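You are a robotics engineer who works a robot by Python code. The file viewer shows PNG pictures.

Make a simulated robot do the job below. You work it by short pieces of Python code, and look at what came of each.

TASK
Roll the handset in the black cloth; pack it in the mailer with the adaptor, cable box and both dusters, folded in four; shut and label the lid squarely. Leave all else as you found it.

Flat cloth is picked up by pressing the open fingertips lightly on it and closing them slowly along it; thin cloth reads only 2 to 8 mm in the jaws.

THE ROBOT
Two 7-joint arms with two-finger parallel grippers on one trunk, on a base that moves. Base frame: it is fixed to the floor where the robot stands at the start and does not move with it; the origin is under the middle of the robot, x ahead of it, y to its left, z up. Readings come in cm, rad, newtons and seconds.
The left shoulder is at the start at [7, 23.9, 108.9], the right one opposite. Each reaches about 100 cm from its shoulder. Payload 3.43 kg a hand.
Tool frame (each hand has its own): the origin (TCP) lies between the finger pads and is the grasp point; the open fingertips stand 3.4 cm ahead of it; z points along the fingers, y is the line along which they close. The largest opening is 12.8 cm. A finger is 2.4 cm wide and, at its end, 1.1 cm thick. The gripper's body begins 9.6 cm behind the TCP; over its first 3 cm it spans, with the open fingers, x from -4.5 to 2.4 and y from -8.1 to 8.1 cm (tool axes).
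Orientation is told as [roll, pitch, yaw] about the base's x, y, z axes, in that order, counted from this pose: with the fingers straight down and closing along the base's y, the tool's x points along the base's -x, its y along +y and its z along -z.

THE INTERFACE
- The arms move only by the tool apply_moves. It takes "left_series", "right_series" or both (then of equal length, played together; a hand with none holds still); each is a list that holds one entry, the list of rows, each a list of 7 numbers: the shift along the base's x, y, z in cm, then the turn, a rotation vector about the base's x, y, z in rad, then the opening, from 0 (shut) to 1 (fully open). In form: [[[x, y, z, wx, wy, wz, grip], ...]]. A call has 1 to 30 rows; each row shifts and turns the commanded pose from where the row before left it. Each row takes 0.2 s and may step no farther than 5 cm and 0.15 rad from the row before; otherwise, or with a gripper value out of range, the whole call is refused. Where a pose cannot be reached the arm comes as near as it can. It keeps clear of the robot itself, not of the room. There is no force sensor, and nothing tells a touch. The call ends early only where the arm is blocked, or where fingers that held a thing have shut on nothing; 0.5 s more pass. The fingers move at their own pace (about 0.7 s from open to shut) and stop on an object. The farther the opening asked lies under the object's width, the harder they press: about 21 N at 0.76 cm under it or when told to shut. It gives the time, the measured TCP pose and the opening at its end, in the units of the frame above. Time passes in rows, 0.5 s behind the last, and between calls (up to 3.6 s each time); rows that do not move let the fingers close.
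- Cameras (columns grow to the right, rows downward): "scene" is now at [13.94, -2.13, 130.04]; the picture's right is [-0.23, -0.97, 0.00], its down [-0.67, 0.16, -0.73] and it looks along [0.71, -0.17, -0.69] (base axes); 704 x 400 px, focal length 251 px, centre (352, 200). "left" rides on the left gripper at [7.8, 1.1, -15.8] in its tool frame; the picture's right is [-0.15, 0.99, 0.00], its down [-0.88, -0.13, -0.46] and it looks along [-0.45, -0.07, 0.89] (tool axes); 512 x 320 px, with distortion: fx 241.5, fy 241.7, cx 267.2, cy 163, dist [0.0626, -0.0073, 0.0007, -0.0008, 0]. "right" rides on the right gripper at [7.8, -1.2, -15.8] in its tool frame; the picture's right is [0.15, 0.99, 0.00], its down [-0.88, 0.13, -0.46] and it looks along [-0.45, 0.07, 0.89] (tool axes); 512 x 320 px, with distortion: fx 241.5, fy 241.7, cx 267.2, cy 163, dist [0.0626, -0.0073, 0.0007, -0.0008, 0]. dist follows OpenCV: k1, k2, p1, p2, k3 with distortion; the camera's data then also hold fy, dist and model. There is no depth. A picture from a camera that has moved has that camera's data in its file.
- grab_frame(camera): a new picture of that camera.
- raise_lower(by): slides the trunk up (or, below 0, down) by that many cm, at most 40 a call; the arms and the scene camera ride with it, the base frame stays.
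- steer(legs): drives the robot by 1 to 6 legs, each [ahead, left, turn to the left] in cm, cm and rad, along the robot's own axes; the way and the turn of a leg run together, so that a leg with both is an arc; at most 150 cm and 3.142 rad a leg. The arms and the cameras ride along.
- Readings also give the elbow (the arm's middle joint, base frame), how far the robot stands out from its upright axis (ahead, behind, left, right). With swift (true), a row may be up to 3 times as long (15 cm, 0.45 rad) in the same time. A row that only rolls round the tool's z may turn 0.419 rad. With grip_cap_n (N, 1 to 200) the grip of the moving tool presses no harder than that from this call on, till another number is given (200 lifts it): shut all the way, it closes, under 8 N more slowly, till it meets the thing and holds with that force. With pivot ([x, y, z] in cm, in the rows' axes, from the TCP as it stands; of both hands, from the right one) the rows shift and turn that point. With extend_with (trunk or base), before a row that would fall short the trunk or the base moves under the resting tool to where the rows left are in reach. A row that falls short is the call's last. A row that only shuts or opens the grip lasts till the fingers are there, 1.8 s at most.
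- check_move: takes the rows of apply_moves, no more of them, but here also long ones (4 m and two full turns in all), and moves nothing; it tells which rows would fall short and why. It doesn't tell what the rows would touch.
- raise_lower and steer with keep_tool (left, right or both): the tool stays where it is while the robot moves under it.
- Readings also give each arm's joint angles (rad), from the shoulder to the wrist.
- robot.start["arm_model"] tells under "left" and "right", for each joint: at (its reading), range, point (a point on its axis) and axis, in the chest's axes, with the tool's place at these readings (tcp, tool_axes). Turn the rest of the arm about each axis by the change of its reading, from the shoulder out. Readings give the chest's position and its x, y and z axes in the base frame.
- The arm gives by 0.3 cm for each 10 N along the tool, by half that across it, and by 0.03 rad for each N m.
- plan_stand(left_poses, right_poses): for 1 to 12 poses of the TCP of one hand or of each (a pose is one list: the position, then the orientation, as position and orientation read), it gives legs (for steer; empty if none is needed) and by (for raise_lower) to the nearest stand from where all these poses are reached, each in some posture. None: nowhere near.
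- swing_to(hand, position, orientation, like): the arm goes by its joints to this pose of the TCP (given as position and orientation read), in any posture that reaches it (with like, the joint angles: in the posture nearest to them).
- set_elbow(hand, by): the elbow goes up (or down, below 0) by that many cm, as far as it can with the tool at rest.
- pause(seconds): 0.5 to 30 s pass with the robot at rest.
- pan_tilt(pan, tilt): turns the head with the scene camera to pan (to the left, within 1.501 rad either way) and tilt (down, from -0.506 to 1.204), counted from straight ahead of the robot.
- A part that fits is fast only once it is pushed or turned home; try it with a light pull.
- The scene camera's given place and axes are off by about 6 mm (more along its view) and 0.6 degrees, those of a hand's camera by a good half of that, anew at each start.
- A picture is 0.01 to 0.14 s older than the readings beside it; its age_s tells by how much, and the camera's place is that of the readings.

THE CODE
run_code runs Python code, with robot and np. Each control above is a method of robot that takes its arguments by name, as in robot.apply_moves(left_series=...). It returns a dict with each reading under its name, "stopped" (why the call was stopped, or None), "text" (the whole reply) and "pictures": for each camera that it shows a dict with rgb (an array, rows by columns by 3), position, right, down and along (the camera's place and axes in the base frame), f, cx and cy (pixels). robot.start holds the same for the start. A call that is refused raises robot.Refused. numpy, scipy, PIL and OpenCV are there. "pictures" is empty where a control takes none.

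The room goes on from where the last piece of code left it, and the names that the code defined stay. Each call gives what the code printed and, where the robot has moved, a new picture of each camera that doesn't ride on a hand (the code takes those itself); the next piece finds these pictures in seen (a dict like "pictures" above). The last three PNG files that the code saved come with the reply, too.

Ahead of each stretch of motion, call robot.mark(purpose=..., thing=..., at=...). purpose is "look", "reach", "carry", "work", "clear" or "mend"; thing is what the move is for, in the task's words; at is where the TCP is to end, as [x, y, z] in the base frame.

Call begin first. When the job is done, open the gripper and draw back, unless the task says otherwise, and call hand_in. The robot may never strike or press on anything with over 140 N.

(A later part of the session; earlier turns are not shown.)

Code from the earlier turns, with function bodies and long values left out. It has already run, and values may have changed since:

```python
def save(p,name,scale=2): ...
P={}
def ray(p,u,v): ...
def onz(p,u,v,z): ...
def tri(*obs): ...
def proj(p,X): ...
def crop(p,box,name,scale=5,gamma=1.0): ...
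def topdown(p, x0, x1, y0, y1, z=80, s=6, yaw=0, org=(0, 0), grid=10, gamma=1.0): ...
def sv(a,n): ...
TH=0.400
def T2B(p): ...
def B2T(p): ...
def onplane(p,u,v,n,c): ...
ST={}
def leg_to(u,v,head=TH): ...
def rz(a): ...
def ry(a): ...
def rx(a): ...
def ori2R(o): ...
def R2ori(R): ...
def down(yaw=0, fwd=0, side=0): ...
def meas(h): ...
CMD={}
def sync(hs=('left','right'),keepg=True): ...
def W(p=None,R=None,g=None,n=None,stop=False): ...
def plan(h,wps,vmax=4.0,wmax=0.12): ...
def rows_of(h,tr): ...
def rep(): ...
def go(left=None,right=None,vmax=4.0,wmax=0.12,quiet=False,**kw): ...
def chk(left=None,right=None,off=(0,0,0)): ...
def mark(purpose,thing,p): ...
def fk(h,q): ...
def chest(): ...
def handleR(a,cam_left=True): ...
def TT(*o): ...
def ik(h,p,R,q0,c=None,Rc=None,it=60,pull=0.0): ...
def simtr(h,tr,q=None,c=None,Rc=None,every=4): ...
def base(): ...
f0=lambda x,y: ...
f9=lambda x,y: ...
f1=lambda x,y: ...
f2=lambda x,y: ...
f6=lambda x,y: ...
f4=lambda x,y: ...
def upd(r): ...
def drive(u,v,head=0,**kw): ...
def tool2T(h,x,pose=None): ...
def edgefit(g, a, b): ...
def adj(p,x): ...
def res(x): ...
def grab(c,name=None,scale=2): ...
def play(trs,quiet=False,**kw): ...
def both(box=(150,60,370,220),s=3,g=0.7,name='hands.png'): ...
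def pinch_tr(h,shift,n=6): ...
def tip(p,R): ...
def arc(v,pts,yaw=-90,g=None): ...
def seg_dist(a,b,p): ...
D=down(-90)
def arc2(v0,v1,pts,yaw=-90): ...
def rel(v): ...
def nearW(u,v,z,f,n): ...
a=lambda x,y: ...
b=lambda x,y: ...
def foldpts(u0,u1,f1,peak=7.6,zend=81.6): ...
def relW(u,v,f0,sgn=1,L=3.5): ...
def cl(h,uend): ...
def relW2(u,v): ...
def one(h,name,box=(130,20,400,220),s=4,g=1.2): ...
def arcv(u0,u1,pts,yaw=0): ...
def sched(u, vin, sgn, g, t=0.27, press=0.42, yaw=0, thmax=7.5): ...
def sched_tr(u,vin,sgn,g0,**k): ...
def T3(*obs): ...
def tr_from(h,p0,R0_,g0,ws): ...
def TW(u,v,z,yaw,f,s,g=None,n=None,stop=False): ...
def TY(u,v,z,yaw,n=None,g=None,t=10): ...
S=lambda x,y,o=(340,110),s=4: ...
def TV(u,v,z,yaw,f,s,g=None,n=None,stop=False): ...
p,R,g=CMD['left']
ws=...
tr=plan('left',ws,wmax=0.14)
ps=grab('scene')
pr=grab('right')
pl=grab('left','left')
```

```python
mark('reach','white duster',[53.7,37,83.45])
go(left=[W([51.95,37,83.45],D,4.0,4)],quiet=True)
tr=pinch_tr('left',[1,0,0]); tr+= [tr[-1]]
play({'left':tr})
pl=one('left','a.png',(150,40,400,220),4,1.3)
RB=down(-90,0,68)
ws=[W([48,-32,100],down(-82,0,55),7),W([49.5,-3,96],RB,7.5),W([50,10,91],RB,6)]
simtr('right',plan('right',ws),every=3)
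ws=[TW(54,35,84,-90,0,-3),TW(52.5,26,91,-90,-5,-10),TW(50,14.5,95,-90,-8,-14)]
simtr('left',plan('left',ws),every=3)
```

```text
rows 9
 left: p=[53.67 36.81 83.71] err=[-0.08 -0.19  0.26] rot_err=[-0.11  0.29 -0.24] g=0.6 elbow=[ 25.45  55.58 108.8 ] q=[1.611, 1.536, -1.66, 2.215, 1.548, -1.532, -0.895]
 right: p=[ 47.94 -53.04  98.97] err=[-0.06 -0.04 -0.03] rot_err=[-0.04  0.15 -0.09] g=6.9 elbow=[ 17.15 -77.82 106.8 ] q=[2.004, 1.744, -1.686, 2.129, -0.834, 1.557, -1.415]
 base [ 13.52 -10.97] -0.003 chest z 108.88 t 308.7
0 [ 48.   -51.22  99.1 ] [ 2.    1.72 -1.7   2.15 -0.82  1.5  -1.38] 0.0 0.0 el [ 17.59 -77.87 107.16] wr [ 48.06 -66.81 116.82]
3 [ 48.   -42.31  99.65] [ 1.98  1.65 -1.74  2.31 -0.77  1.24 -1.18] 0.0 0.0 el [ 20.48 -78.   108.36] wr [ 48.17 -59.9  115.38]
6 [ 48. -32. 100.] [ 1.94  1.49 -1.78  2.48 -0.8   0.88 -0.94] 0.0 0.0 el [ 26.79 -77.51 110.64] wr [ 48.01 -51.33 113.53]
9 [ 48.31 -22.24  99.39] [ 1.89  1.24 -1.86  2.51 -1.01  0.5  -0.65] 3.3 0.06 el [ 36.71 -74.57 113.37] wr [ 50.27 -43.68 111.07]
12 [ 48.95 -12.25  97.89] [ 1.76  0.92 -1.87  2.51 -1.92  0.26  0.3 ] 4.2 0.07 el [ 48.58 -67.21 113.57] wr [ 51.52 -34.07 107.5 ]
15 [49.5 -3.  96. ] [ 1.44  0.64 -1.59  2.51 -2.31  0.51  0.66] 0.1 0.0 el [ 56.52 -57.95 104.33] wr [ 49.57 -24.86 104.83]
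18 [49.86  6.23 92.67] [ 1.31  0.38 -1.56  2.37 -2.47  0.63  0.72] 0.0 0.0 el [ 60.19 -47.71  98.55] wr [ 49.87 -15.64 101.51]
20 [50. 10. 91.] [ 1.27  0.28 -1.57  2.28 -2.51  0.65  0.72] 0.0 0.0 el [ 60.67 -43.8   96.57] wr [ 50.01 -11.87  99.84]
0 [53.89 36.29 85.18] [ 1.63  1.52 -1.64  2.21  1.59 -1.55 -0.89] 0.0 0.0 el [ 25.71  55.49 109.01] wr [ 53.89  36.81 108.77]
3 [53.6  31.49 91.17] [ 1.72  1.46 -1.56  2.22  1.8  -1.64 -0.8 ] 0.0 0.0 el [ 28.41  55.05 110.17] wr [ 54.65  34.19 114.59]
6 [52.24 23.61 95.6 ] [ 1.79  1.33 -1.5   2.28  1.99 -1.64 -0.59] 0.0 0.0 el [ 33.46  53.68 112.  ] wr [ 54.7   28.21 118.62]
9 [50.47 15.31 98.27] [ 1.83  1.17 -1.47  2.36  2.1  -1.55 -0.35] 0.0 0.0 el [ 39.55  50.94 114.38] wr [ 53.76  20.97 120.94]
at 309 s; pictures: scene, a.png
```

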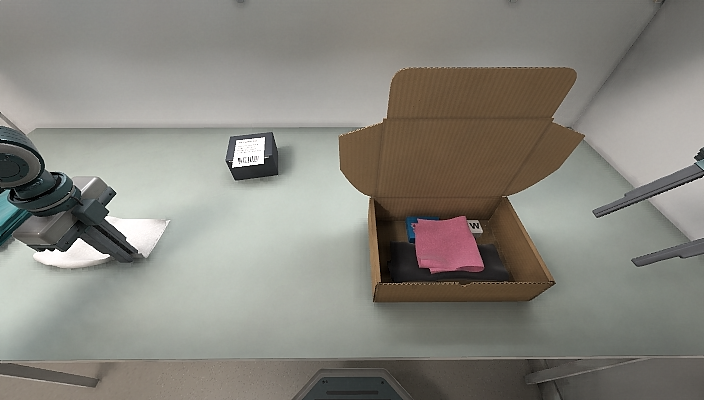

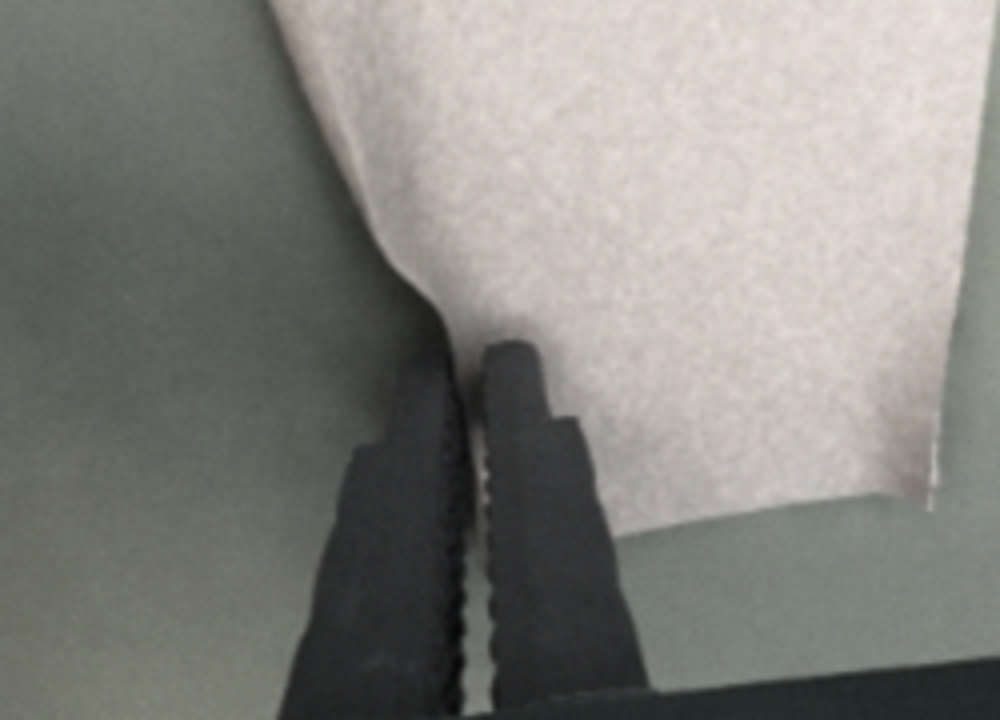

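```python
c0,Rc=chest();b0=np.array([13.52,-10.97,0])
def simfrom(h,ws,bu,bv,keep=False,every=4,dz=0):
    off=np.array([bu,bv,0])-b0; off[2]=dz
    p,R,g=CMD[h];q=ST[h+'_joint angles']
    if keep: q,_,_,_=ik(h,p,R,q,c0+off,Rc)
    t=tr_from(h,p if keep else p+off,R,g,ws)
    return simtr(h,t,q,c0+off,Rc,every)
RB=down(-90,0,68)
for bu,bv in [(3,-11),(0,-11),(3,-2)]:
    print(bu,bv)
    simfrom('right',[W([46,-32,100],down(-82,0,55),7),W([48,-3,96],RB,7.5),W([48,10,91],RB,6)],bu,bv)
    simfrom('left',[TW(54,35,84,-90,0,-3),TW(52.5,26,91,-90,-5,-10),TW(48,14.5,95,-90,-8,-14)],bu,bv,True,9)
```

```text
3 -11
0 [ 38.31 -51.25  99.1 ] [ 1.99  1.71 -1.71  2.14 -0.82  1.5  -1.39] 0.0 0.0 el [  7.82 -77.96 107.49] wr [ 38.36 -66.83 116.82]
4 [ 44.14 -38.79  99.83] [ 1.93  1.46 -1.78  2.21 -0.75  1.1  -1.17] 0.0 0.0 el [ 17.46 -77.32 111.07] wr [ 44.28 -57.05 114.76]
8 [ 46.72 -25.57  99.72] [ 1.86  1.2  -1.82  2.29 -0.77  0.68 -0.96] 0.0 0.0 el [ 27.98 -73.81 113.48] wr [ 46.81 -45.75 111.93]
12 [ 47.74 -12.25  97.89] [ 1.82  0.86 -1.94  2.31 -0.9   0.24 -0.73] 0.0 0.0 el [ 39.49 -65.59 115.44] wr [ 47.8  -33.77 107.54]
16 [48.    0.05 95.12] [ 1.91  0.45 -2.15  2.22 -0.9  -0.17 -0.62] 0.0 0.0 el [ 48.   -51.25 120.63] wr [ 48.01 -21.82 103.95]
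20 [48. 10. 91.] [ 1.87  0.15 -2.19  2.07 -0.81 -0.33 -0.63] 0.0 0.0 el [ 51.3  -38.84 119.98] wr [ 48.01 -11.87  99.83]
0 [53.89 36.29 85.18] [ 1.63  1.3  -1.65  1.91  1.6  -1.54 -0.97] 0.0 0.0 el [ 24.37  53.28 109.52] wr [ 53.89  36.81 108.77]
9 [48.47 15.31 98.27] [ 1.8   1.06 -1.51  2.11  2.04 -1.59 -0.49] 0.0 0.0 el [ 33.18  48.5  114.58] wr [ 51.76  20.97 120.94]
0 -11
0 [ 35.61 -51.25  99.1 ] [ 1.99  1.7  -1.71  2.13 -0.82  1.49 -1.39] 0.0 0.0 el [  5.1  -77.98 107.61] wr [ 35.67 -66.83 116.82]
4 [ 43.61 -38.79  99.83] [ 1.92  1.41 -1.79  2.14 -0.74  1.1  -1.2 ] 0.0 0.0 el [ 16.51 -76.87 111.71] wr [ 43.74 -57.05 114.76]
8 [ 46.74 -25.57  99.72] [ 1.84  1.15 -1.82  2.2  -0.72  0.7  -1.02] 0.0 0.0 el [ 26.75 -72.91 113.68] wr [ 46.82 -45.75 111.93]
12 [ 47.75 -12.25  97.89] [ 1.78  0.85 -1.88  2.21 -0.79  0.31 -0.85] 0.0 0.0 el [ 37.16 -65.14 114.34] wr [ 47.81 -33.77 107.54]
16 [48.    0.05 95.12] [ 1.81  0.5  -2.03  2.13 -0.82 -0.02 -0.74] 0.0 0.0 el [ 45.2  -52.89 117.01] wr [ 48.01 -21.82 103.95]
20 [48. 10. 91.] [ 1.78  0.21 -2.09  1.98 -0.77 -0.18 -0.72] 0.0 0.0 el [ 48.79 -41.33 116.43] wr [ 48.01 -11.87  99.83]
0 [53.89 36.29 85.18] [ 1.63  1.24 -1.65  1.82  1.6  -1.53 -1.  ] 0.0 0.0 el [ 23.85  52.3  109.62] wr [ 53.89  36.81 108.77]
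9 [48.47 15.31 98.27] [ 1.79  1.01 -1.51  2.01  2.03 -1.6  -0.54] 0.0 0.0 el [ 31.71  47.45 114.61] wr [ 51.76  20.97 120.94]
3 -2
0 [ 38.79 -42.52  99.16] [ 1.99  1.7  -1.71  2.11 -0.81  1.5  -1.39] 0.0 0.0 el [  8.08 -68.97 107.59] wr [ 38.87 -58.34 116.66]
4 [ 46. -32. 100.] [ 1.91  1.48 -1.81  2.11 -0.66  1.12 -1.25] 0.0 0.0 el [ 16.97 -68.42 110.67] wr [ 46.   -51.33 113.53]
8 [ 47.36 -19.37  98.96] [ 1.82  1.27 -1.85  2.24 -0.62  0.71 -1.14] 0.0 0.0 el [ 25.5  -66.   112.07] wr [ 47.45 -40.38 109.67]
12 [47.97 -5.98 96.64] [ 1.77  0.94 -1.93  2.3  -0.7   0.27 -0.98] 0.0 0.0 el [ 37.27 -58.94 113.32] wr [ 47.99 -27.81 105.57]
16 [48.    6.23 92.67] [ 1.8   0.55 -2.1   2.24 -0.74 -0.1  -0.89] 0.0 0.0 el [ 47.26 -46.09 116.21] wr [ 48.01 -15.64 101.5 ]
18 [48. 10. 91.] [ 1.79  0.43 -2.13  2.19 -0.72 -0.18 -0.89] 0.0 0.0 el [ 49.4  -41.53 116.03] wr [ 48.01 -11.87  99.83]
0 [53.89 36.29 85.18] [ 1.62  1.18 -1.65  2.03  1.59 -1.52 -0.71] 0.0 0.0 el [ 29.41  60.1  109.77] wr [ 53.89  36.81 108.77]
9 [48.47 15.31 98.27] [ 1.79  0.86 -1.49  2.13  2.03 -1.5  -0.29] 0.0 0.0 el [ 39.61  52.11 115.83] wr [ 51.76  20.97 120.94]
at 309 s; pictures: none, as the robot has not moved
```

```python
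ws=arc2(37,36,[(54.6,83,0,3),(57,87.3,-3,2),(59.4,90.5,-6,2),(60.6,92.5,-8,2)])
mark('carry','white duster',ws[-1]['p'])
go(left=ws)
ps=grab('scene');pl=grab('left','left')
crop(ps,(0,130,220,300),'a.png',4,1.5)
```

```text
rows 9
 left: p=[61.15 35.81 95.97] err=[ 0.08 -0.19  0.1 ] rot_err=[-0.   -0.21 -0.24] g=0.2 elbow=[ 35.52  52.95 113.3 ] q=[1.88, 1.278, -1.655, 1.906, 1.806, -1.847, -0.92]
 right: p=[ 47.97 -53.02  98.99] err=[-0.03 -0.02 -0.01] rot_err=[-0.15  0.11 -0.1 ] g=6.9 elbow=[ 17.15 -77.82 106.6 ] q=[2.03, 1.745, -1.705, 2.131, -0.836, 1.562, -1.41]
 base [ 13.52 -10.97] -0.003 chest z 108.83 t 311.2
at 312 s; pictures: scene, left.png, a.png
```

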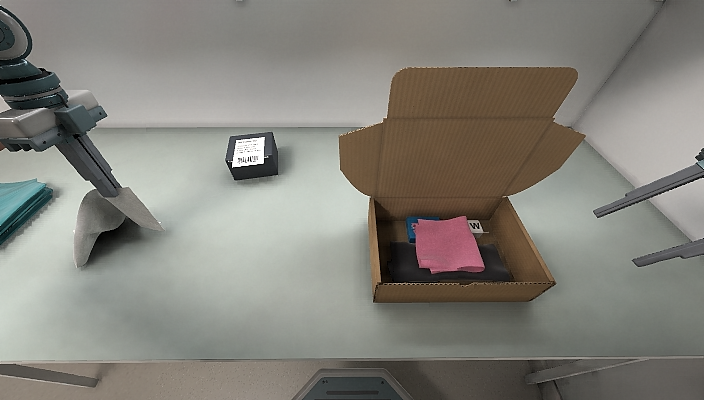

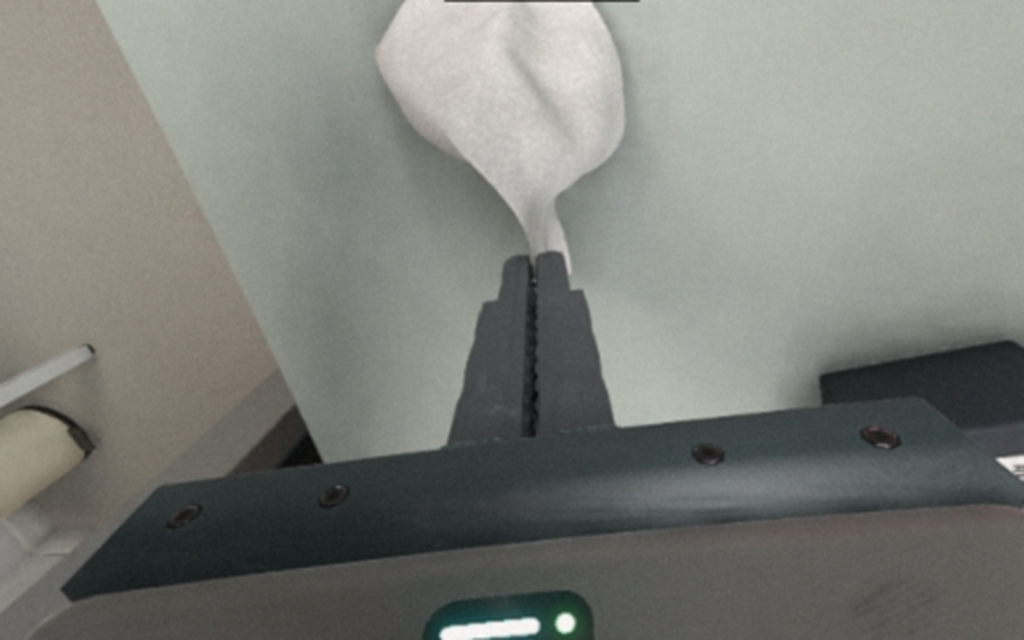

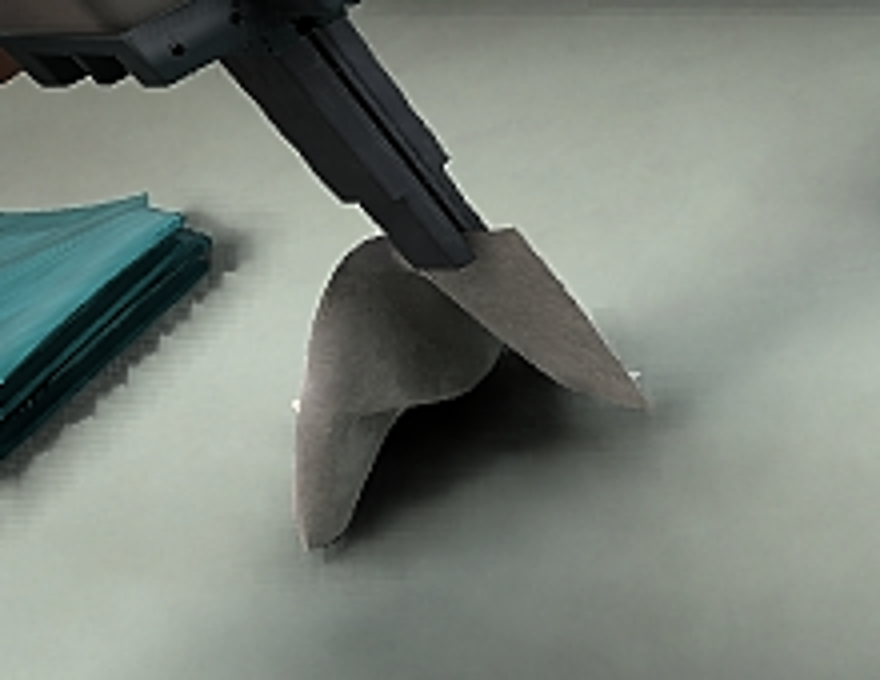

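```python
mark('carry','white duster',[48.5,36,96])
drive(1,-11)
wsL=[TW(48,26,93.5,-90,-6,-5,n=6),TW(48,14,94,-90,-4,-10,n=7)]
wsR=[W([44,-34,100],down(-82,0,55),7),W([47.5,-3,96.5],down(-90,0,68),7.5)]
trR=plan('right',wsR);simtr('right',trR)
mark('carry','white duster',wsL[-1]['p'])
play({'left':plan('left',wsL),'right':trR})
ps=grab('scene');pl=grab('left','left');pr=grab('right','right')
crop(ps,(150,110,370,300),'a.png',4,1.3)
```

```text
drive None []
 left: p=[48.2  36.   95.91] err=[0. 0. 0.] rot_err=[0. 0. 0.] g=0.2 elbow=[ 22.58  52.88 113.3 ] q=[1.878, 1.278, -1.655, 1.904, 1.81, -1.85, -0.918]
 right: p=[ 35.58 -52.9   98.96] err=[0. 0. 0.] rot_err=[0. 0. 0.] g=6.9 elbow=[  4.83 -77.93 106.6 ] q=[2.03, 1.745, -1.705, 2.131, -0.836, 1.562, -1.412]
 base [  0.9  -11.46] 0.003 chest z 108.83 t 313.8
0 [ 36.55 -50.97  99.09] [ 2.02  1.71 -1.73  2.14 -0.82  1.5  -1.38] 0.0 0.0 el [  6.25 -77.95 107.34] wr [ 36.7  -66.62 116.74]
4 [ 43.02 -37.48  99.93] [ 1.94  1.44 -1.82  2.2  -0.72  1.05 -1.16] 0.0 0.0 el [ 16.62 -77.08 111.32] wr [ 43.13 -56.28 114.18]
8 [ 45.67 -22.28  99.17] [ 1.86  1.12 -1.87  2.29 -0.77  0.57 -0.94] 0.0 0.0 el [ 29.17 -72.11 114.14] wr [ 45.77 -42.84 110.72]
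12 [47.14 -7.03 97.08] [ 1.86  0.7  -2.01  2.25 -0.89  0.1  -0.7 ] 0.0 0.0 el [ 41.83 -60.23 117.38] wr [ 47.18 -28.66 106.48]
14 [47.5 -3.  96.5] [ 1.86  0.58 -2.04  2.21 -0.88 -0.01 -0.67] 0.0 0.0 el [ 44.41 -56.04 118.1 ] wr [ 47.51 -24.87 105.33]
rows 15
 left: p=[48.23 14.69 97.31] err=[-0.01  0.1  -0.03] rot_err=[-0.08  0.12 -0.15] g=0.2 elbow=[ 32.2  47.4 116.2] q=[1.866, 1.009, -1.592, 2.126, 1.963, -1.552, -0.449]
 right: p=[47.46 -3.06 96.52] err=[-0.04 -0.06  0.02] rot_err=[-0.22 -0.22  0.15] g=7.5 elbow=[ 44.34 -55.88 119.1 ] q=[1.89, 0.578, -2.07, 2.232, -0.932, -0.031, -0.618]
 base [  0.91 -11.47] 0.003 chest z 108.77 t 318.7
at 319 s; pictures: scene, left.png, right.png, a.png
```

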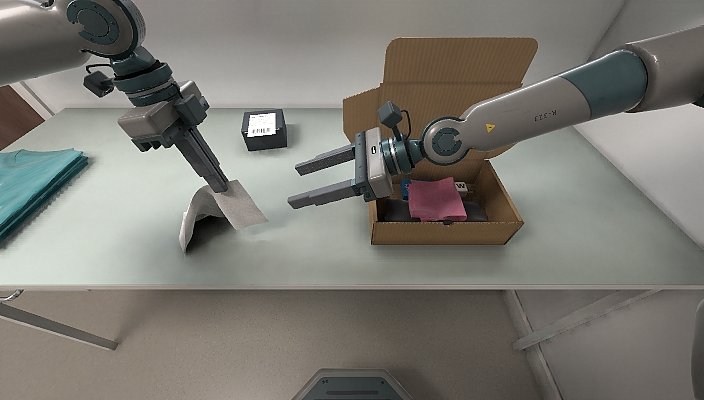

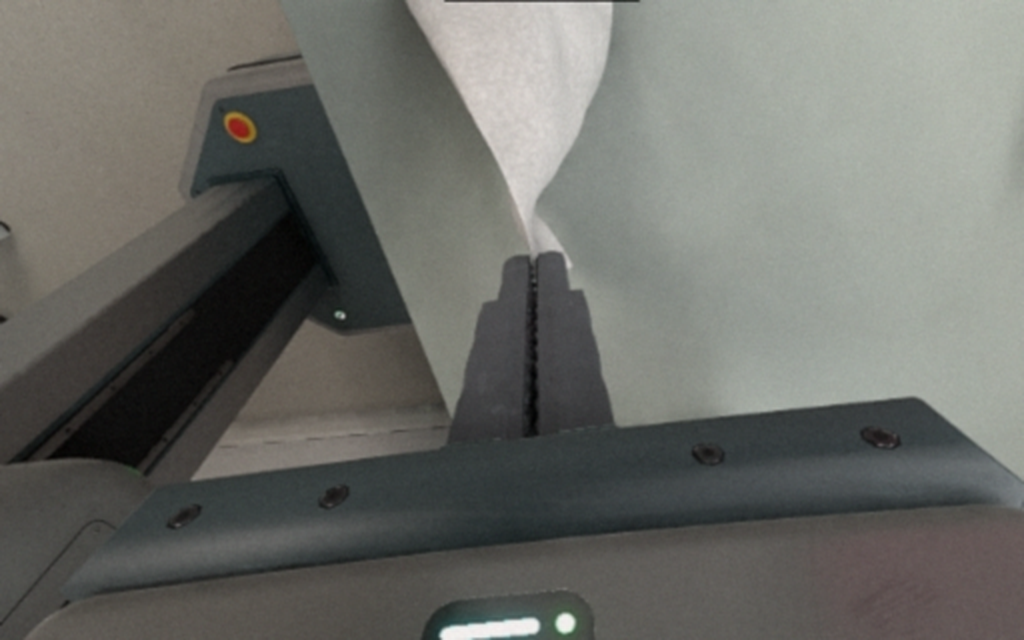

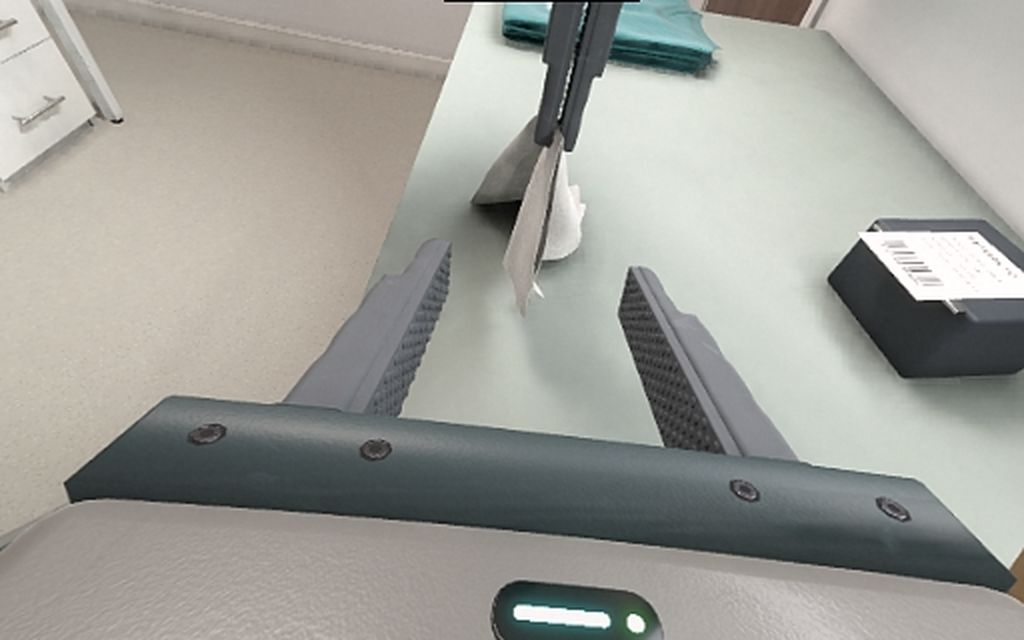

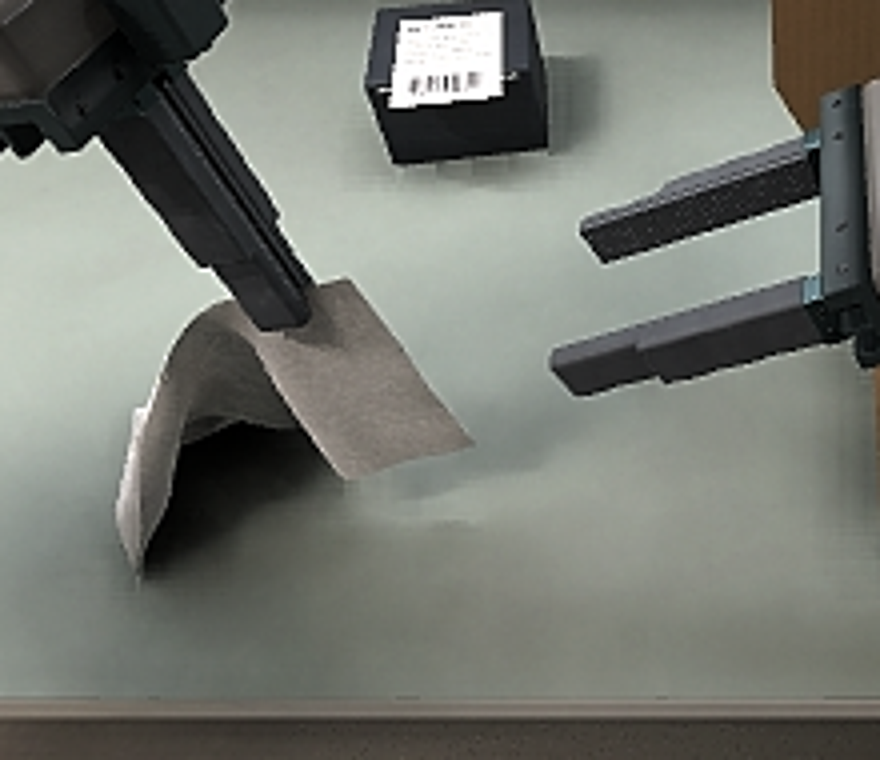

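```python
S=lambda x,y,o=(150,110),s=4:(ps,o[0]+x/s,o[1]+y/s)
a,e=TT(S(349,279),(pr,280,68.5));print(a,e)
b,e=TT(S(474,444),(pr,262.5,158));print(b,e)
print(TT(S(345,480),(pr,251.5,133)))
print('mid',(a+b)/2,'tilt',np.degrees(np.arctan2(a[1]-b[1],a[2]-b[2])),np.linalg.norm(a-b))
crop(pr,(220,40,320,180),'a.png',6,1.3)
```

```text
[48.33 10.63 96.11] [0.1 0.1]
[48.02  7.88 83.9 ] [0.28 0.28]
(array([46.14, 14.65, 82.58]), array([0.11, 0.11]))
mid [48.17  9.25 90.01] tilt 12.690105368741515 12.518025474989717
at 319 s; pictures: a.png
```

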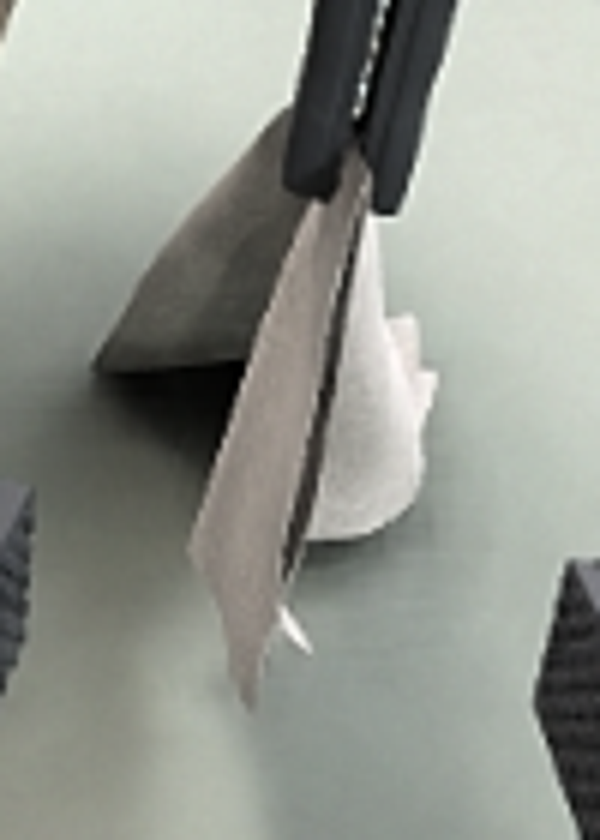

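```python
RB=down(-90,0,75)
gp=np.array([47.95,9.25,90.0])-0.6*RB[:,2]
ws=[W(gp-5*RB[:,2]+[0,0,0.5],down(-90,0,73),7,3),W(gp,RB,6,4,stop=True),W(None,None,0,5),W(None,None,0,2)]
simtr('right',plan('right',ws),every=6)
mark('reach','white duster',gp)
go(right=ws)
ps=grab('scene');pl=grab('left');pr=grab('right','right')
crop(ps,(150,110,370,300),'a.png',4,1.3)
```

```text
0 [47.65 -1.13 95.17] [ 1.83  0.54 -2.06  2.19 -0.95 -0.07 -0.63] 0.0 0.0 el [ 45.77 -54.11 117.09] wr [ 47.65 -23.22 103.45]
6 [47.95  8.67 90.16] [ 1.67  0.29 -2.06  2.03 -0.96 -0.26 -0.67] 0.0 0.0 el [ 50.07 -44.22 111.51] wr [ 47.95 -14.12  96.26]
12 [47.95  8.67 90.16] [ 1.67  0.29 -2.06  2.03 -0.96 -0.26 -0.67] 0.0 0.0 el [ 50.07 -44.22 111.51] wr [ 47.95 -14.12  96.26]
13 [47.95  8.67 90.16] [ 1.67  0.29 -2.06  2.03 -0.96 -0.26 -0.67] 0.0 0.0 el [ 50.07 -44.22 111.51] wr [ 47.95 -14.12  96.26]
rows 14
 left: p=[48.24 14.72 97.3 ] err=[ 0.    0.13 -0.04] rot_err=[-0.08  0.12 -0.15] g=0.2 elbow=[ 32.2  47.4 116.2] q=[1.868, 1.009, -1.592, 2.126, 1.963, -1.553, -0.449]
 right: p=[47.92  8.63 90.07] err=[-0.03 -0.04 -0.09] rot_err=[0.12 0.18 0.14] g=0.22 elbow=[ 50.02 -44.49 111.4 ] q=[1.67, 0.293, -2.059, 2.039, -0.939, -0.258, -0.696]
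 base [  0.91 -11.47] 0.003 chest z 108.77 t 323.2
at 323 s; pictures: scene, right.png, a.png
```

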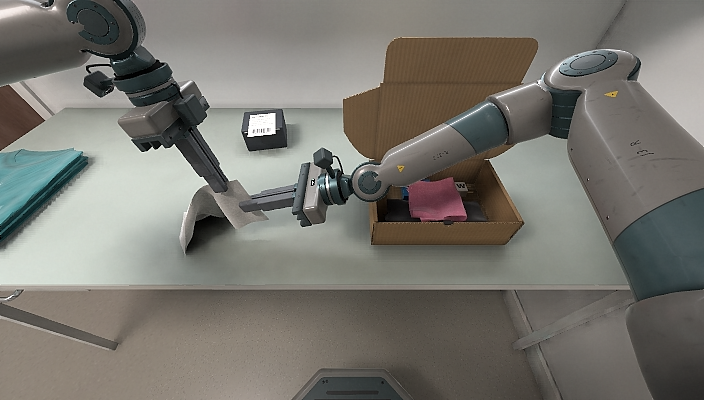

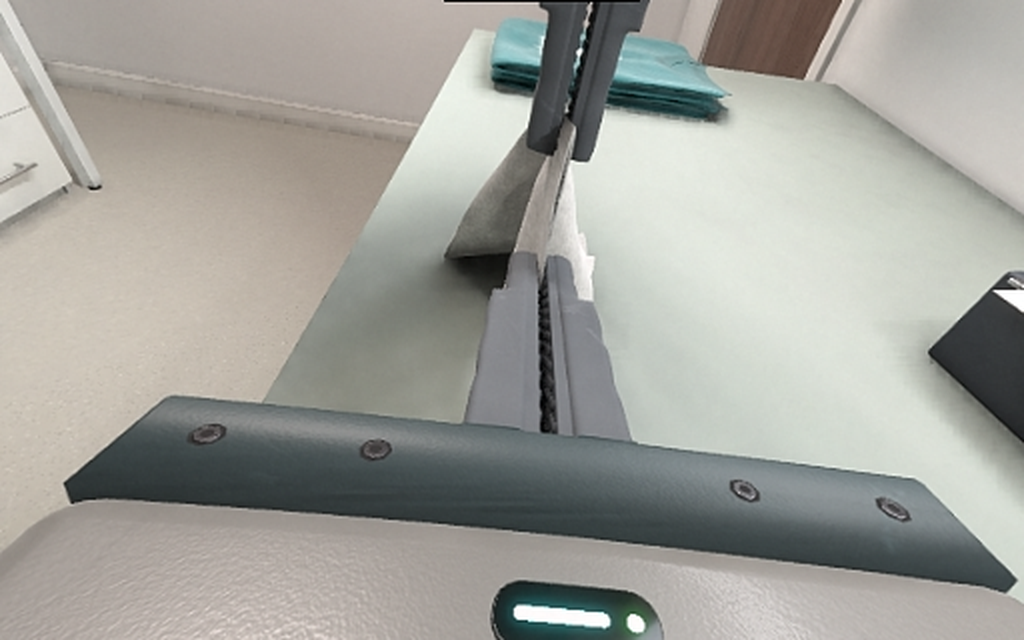

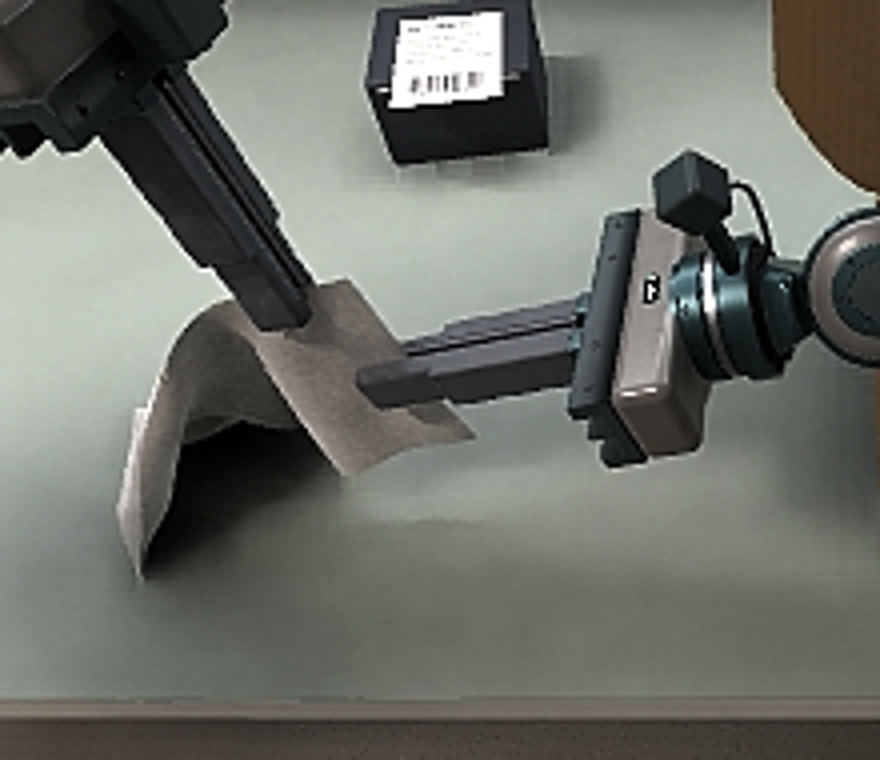

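```python
p,R,g=CMD['left']
wsL=[W(None,None,2.6,2),W(p-4*R[:,2],None,3,2),W([48,30,103],down(-50,0,-12),3,5),W(None,None,None,4),W([48,22,103],down(10,0,-25),3,9),W([49,3,100],down(60,0,-45),3,9)]
wsR=[W(None,None,None,5),W([48,8,98],down(-90,0,52)),W([49,4,108],down(-65,3,25)),W([52,-10,115.5],down(-25,3,10)),W([53.8,-28,115.3],down(0,3,4)),TW(54.5,-36,107,0,3,0)]
trR=plan('right',wsR,wmax=0.14);trL=plan('left',wsL,wmax=0.14);print(len(trR),len(trL))
simtr('right',trR,every=3);simtr('left',trL,every=3)
```

```text
31 35
0 [47.95  8.67 90.16] [ 1.66  0.3  -2.05  2.03 -0.94 -0.25 -0.69] 0.0 0.0 el [ 50.07 -44.34 111.28] wr [ 47.96 -14.12  96.25]
3 [47.95  8.67 90.16] [ 1.66  0.3  -2.05  2.03 -0.94 -0.25 -0.69] 0.0 0.0 el [ 50.07 -44.34 111.28] wr [ 47.96 -14.12  96.25]
6 [47.96  8.46 93.17] [ 1.89  0.23 -2.14  2.06 -0.77 -0.21 -0.65] 0.0 0.0 el [ 48.98 -41.79 120.57] wr [ 47.97 -13.17 102.58]
9 [48.06  7.66 99.82] [ 2.23  0.14 -2.14  1.99 -0.62  0.15 -0.55] 0.0 0.0 el [ 43.19 -38.   133.63] wr [ 48.2   -9.75 115.72]
12 [ 48.54   5.8  105.05] [ 2.36  0.13 -2.07  1.87 -0.64  0.52 -0.64] 0.0 0.0 el [ 39.63 -37.15 138.08] wr [ 48.27  -7.36 124.62]
15 [ 49.3    2.79 109.38] [ 2.42  0.13 -2.    1.77 -0.67  0.84 -0.84] 0.0 0.0 el [ 37.7  -37.2  140.02] wr [ 48.34  -6.36 131.1 ]
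18 [ 50.65  -2.85 113.51] [ 2.41  0.21 -1.92  1.69 -0.7   1.12 -1.18] 0.0 0.0 el [ 37.59 -40.64 139.68] wr [ 49.95  -9.36 136.17]
21 [ 52.  -10.  115.5] [ 2.41  0.31 -1.89  1.69 -0.78  1.31 -1.48] 0.0 0.0 el [ 36.93 -44.94 139.19] wr [ 50.77 -14.09 138.7 ]
24 [ 53.   -18.71 115.45] [ 2.39  0.47 -1.88  1.74 -0.85  1.44 -1.8 ] 0.0 0.0 el [ 36.19 -51.24 137.07] wr [ 51.9  -21.35 138.87]
27 [ 53.8 -28.  115.3] [ 2.38  0.64 -1.89  1.78 -0.92  1.55 -2.07] 0.0 0.0 el [ 34.12 -57.66 134.5 ] wr [ 52.57 -29.64 138.8 ]
30 [ 54.32 -36.   110.4 ] [ 2.36  0.78 -1.96  1.86 -1.05  1.57 -2.15] 0.0 0.0 el [ 32.39 -62.59 131.1 ] wr [ 53.09 -36.   133.95]
0 [48.24 14.59 97.34] [ 1.86  1.   -1.6   2.12  1.96 -1.55 -0.45] 0.0 0.0 el [ 32.6   47.4  116.09] wr [ 49.89  18.68 120.52]
3 [ 48.52  15.28 101.27] [ 1.92  0.99 -1.57  2.07  2.03 -1.62 -0.47] 0.0 0.0 el [ 32.27  47.26 117.71] wr [ 50.17  19.38 124.45]
6 [ 48.35  20.54 102.36] [ 1.96  1.1  -1.58  2.03  2.03 -1.67 -0.37] 0.0 0.0 el [ 28.29  49.91 117.06] wr [ 49.55  25.02 125.5 ]
9 [ 48.08  27.89 102.9 ] [ 2.    1.24 -1.6   1.97  2.01 -1.72 -0.18] 0.0 0.0 el [ 23.07  52.62 115.58] wr [ 48.37  32.76 125.99]
12 [ 48.  30. 103.] [ 2.01  1.28 -1.61  1.95  2.   -1.74 -0.13] 0.0 0.0 el [ 21.72  53.18 115.16] wr [ 48.    34.92 126.08]
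15 [ 48.  30. 103.] [ 2.01  1.28 -1.61  1.95  2.   -1.74 -0.13] 0.0 0.0 el [ 21.72  53.18 115.16] wr [ 48.    34.92 126.08]
18 [ 48.    29.01 103.  ] [ 2.02  1.27 -1.63  1.95  2.03 -1.71  0.04] 0.0 0.0 el [ 22.02  53.05 115.34] wr [ 48.37  34.68 125.9 ]
21 [ 48.   26.5 103. ] [ 2.02  1.26 -1.65  1.95  2.1  -1.64  0.42] 0.0 0.0 el [ 22.42  52.87 115.53] wr [ 48.72  34.03 125.36]
24 [ 48.    23.17 103.  ] [ 2.03  1.25 -1.68  2.    2.14 -1.53  0.85] 0.0 0.0 el [ 22.6   52.78 115.69] wr [ 48.27  32.66 124.61]
27 [ 48.11  18.41 102.66] [ 2.02  1.22 -1.71  2.03  2.21 -1.39  1.21] 0.0 0.0 el [ 24.09  52.14 116.02] wr [ 48.79  30.17 123.1 ]
30 [ 48.54  10.55 101.37] [ 1.97  1.13 -1.75  2.1   2.25 -1.14  1.6 ] 0.0 0.0 el [ 27.35  50.55 116.43] wr [ 49.36  25.12 119.92]
33 [ 48.94   4.04 100.18] [ 1.95  1.05 -1.79  2.16  2.22 -0.9   1.93] 0.0 0.0 el [ 30.47  48.66 116.88] wr [ 49.1   20.45 117.14]
34 [ 49.   3. 100.] [ 1.94  1.03 -1.8   2.17  2.21 -0.86  1.98] 0.0 0.0 el [ 30.99  48.31 116.99] wr [ 48.99  19.69 116.68]
at 323 s; pictures: none, as the robot has not moved
```

```python
wsL=[W(None,None,2.6,2),W(p-4*R[:,2],None,3,2),W([50,29,106],down(-80,0,-15),4,6)]
trL=plan('left',wsL)
mark('carry','white duster',wsR[-1]['p'])
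play({'left':trL,'right':trR})
ps=grab('scene');pl=grab('left','left');pr=grab('right','right')
crop(ps,(330,60,550,260),'a.png',4,0.9)
```

```text
rows 31
 left: p=[ 49.96  28.98 106.04] err=[-0.04 -0.02  0.04] rot_err=[-0.13  0.    0.12] g=4.0 elbow=[ 23.56  52.14 115.8 ] q=[1.974, 1.232, -1.51, 1.866, 2.046, -1.772, -0.651]
 right: p=[ 54.31 -36.08 110.37] err=[-0.01 -0.08 -0.03] rot_err=[0.23 0.08 0.18] g=0.22 elbow=[ 32.02 -62.94 131.3 ] q=[2.368, 0.778, -1.972, 1.871, -1.038, 1.569, -2.154]
 base [  0.91 -11.47] 0.003 chest z 108.81 t 331.8
at 334 s; pictures: scene, left.png, right.png, a.png
```

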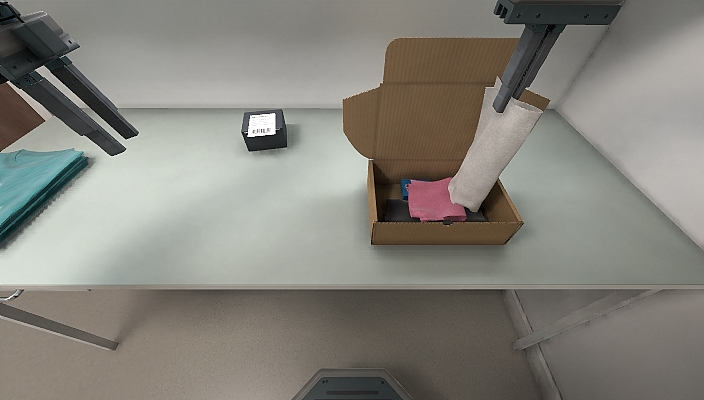

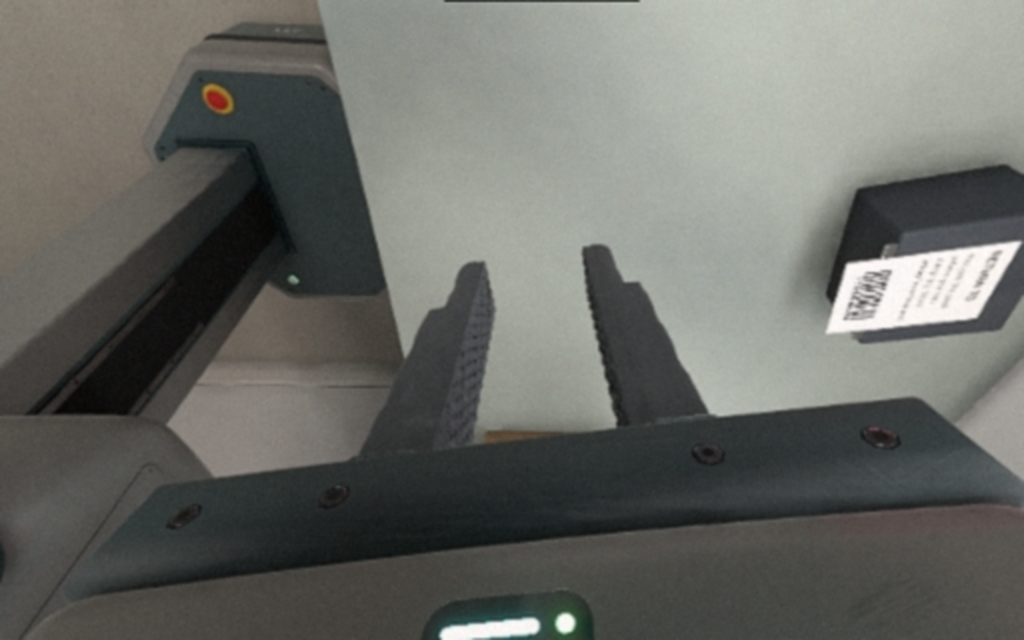

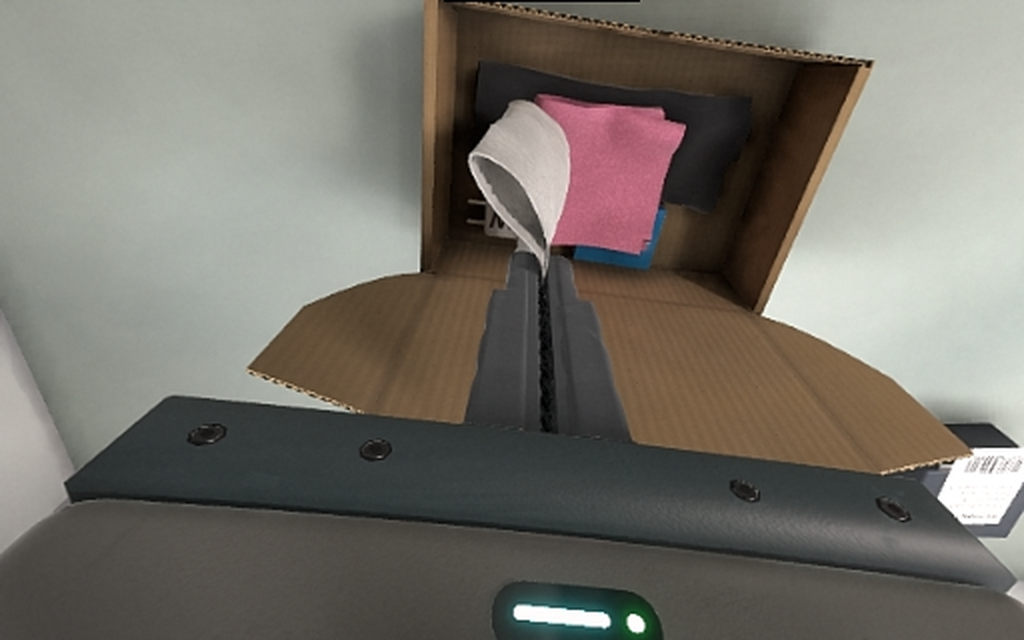

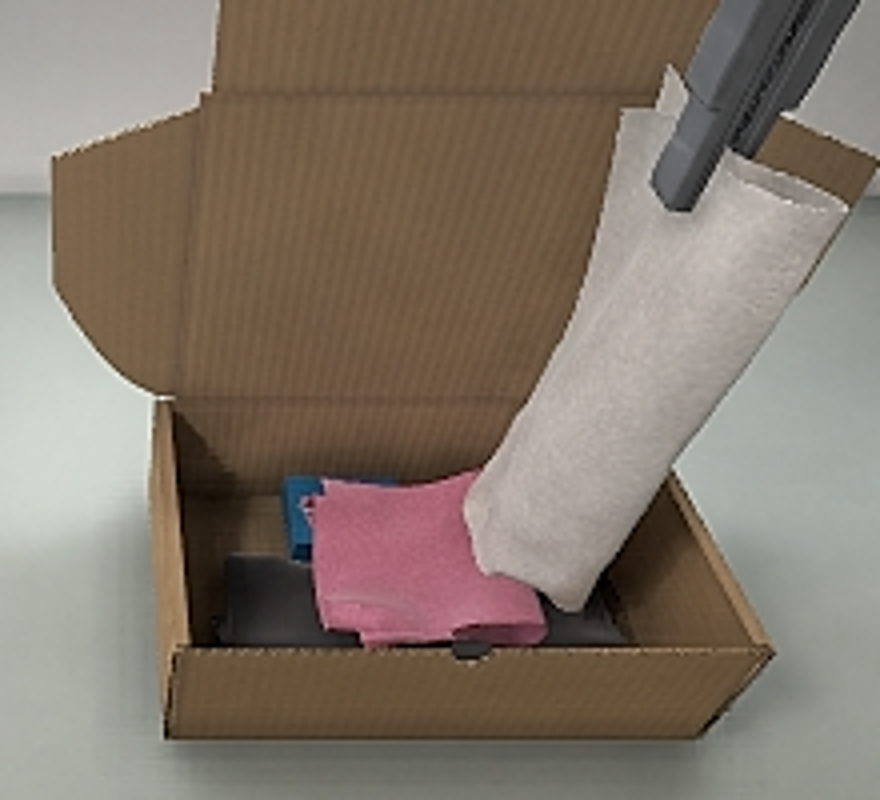

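```python
S=lambda x,y,o=(330,60),s=4:(ps,o[0]+x/s,o[1]+y/s)
print('spine bot',TT(S(575,611),(pr,261,50)))
print('spine top',TT(S(848,208),(pr,235,79)))
print('mid bot',TT(S(485,572),(pr,284.5,78)))
print('pink fold near',TT(S(545,628),(pr,268,48)))
print('L wing tip',TT(S(52,157),(pr,486,227.5)))
print('L wing knee',TT(S(52,282),(pr,445.5,189)))
print('L hinge',TT(S(172,397),(pr,381,157)))
P['w_s']=ps;P['w_r']=pr;P['w_l']=pl
crop(pr,(220,30,350,160),'a.png',6,1.0);crop(ps,(430,150,510,220),'b.png',10,1.0)
```

```text
spine bot (array([ 49.66, -37.85,  84.99]), array([0.26, 0.26]))
spine top (array([ 49.25, -38.95, 109.53]), array([0.21, 0.21]))
mid bot (array([ 53.03, -33.67,  84.61]), array([0.45, 0.45]))
pink fold near (array([ 49.45, -36.72,  83.59]), array([0.12, 0.12]))
L wing tip (array([ 63.09,  -9.  , 104.25]), array([0.09, 0.09]))
L wing knee (array([63.02, -8.87, 96.97]), array([0.16, 0.16]))
L hinge (array([ 62.34, -15.77,  89.84]), array([0.26, 0.26]))
at 334 s; pictures: a.png, b.png
```

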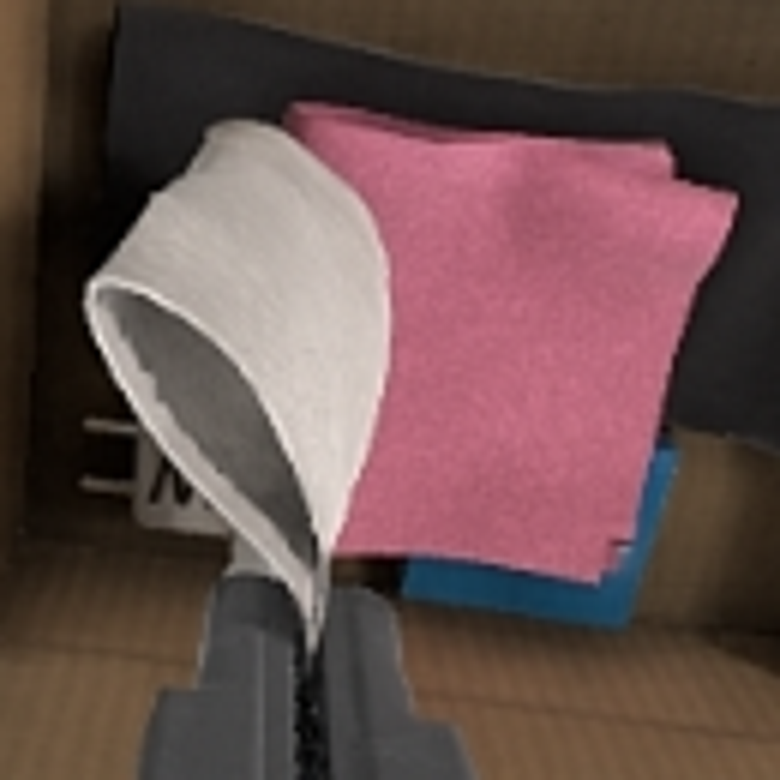

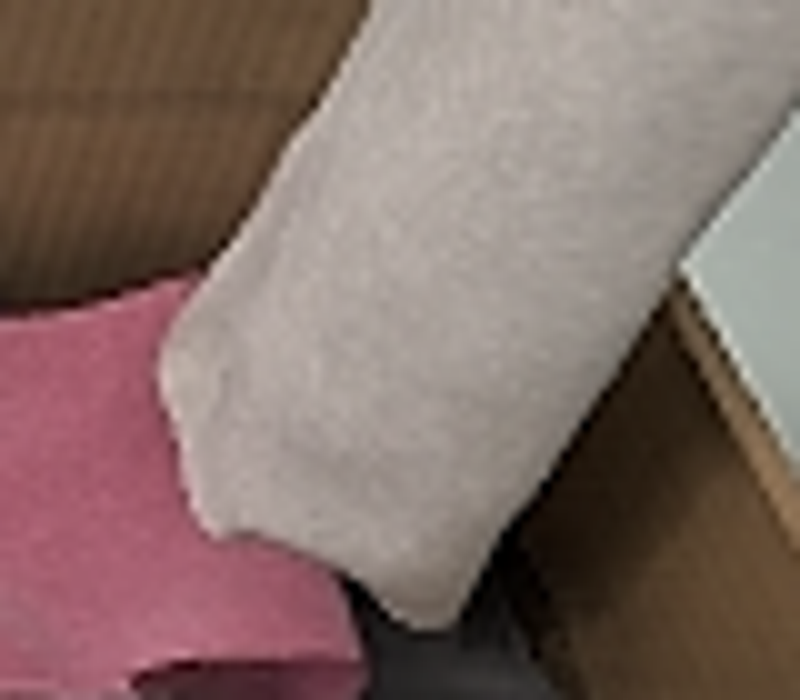

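```python
ws=[TW(54.4,-35.3,106,0,3,0,n=1),TW(54.4,-31.7,103.8,0,3,0,n=3),TW(54.4,-27,99.7,0,3,0,n=3),TW(54.4,-23.6,95.8,0,3,0,n=3),TW(54.4,-22.2,93.9,0,3,2,n=2)]
mark('work','white duster',ws[-1]['p'])
go(right=ws)
ps=grab('scene');pr=grab('right','right')
crop(ps,(330,100,550,260),'a.png',5,0.9)
```

```text
rows 12
 left: p=[ 49.95  29.   106.04] err=[-0.05 -0.    0.04] rot_err=[-0.11 -0.1   0.15] g=4.0 elbow=[ 23.56  52.14 115.8 ] q=[1.976, 1.23, -1.51, 1.868, 2.046, -1.773, -0.649]
 right: p=[ 54.15 -22.34  97.28] err=[-0.07 -0.02 -0.01] rot_err=[-0.11 -0.21  0.1 ] g=0.22 elbow=[ 40.81 -53.95 129.4 ] q=[2.171, 0.527, -2.011, 2.002, -1.185, 1.229, -1.827]
 base [  0.91 -11.47] 0.003 chest z 108.77 t 337.2
at 337 s; pictures: scene, right.png, a.png
```

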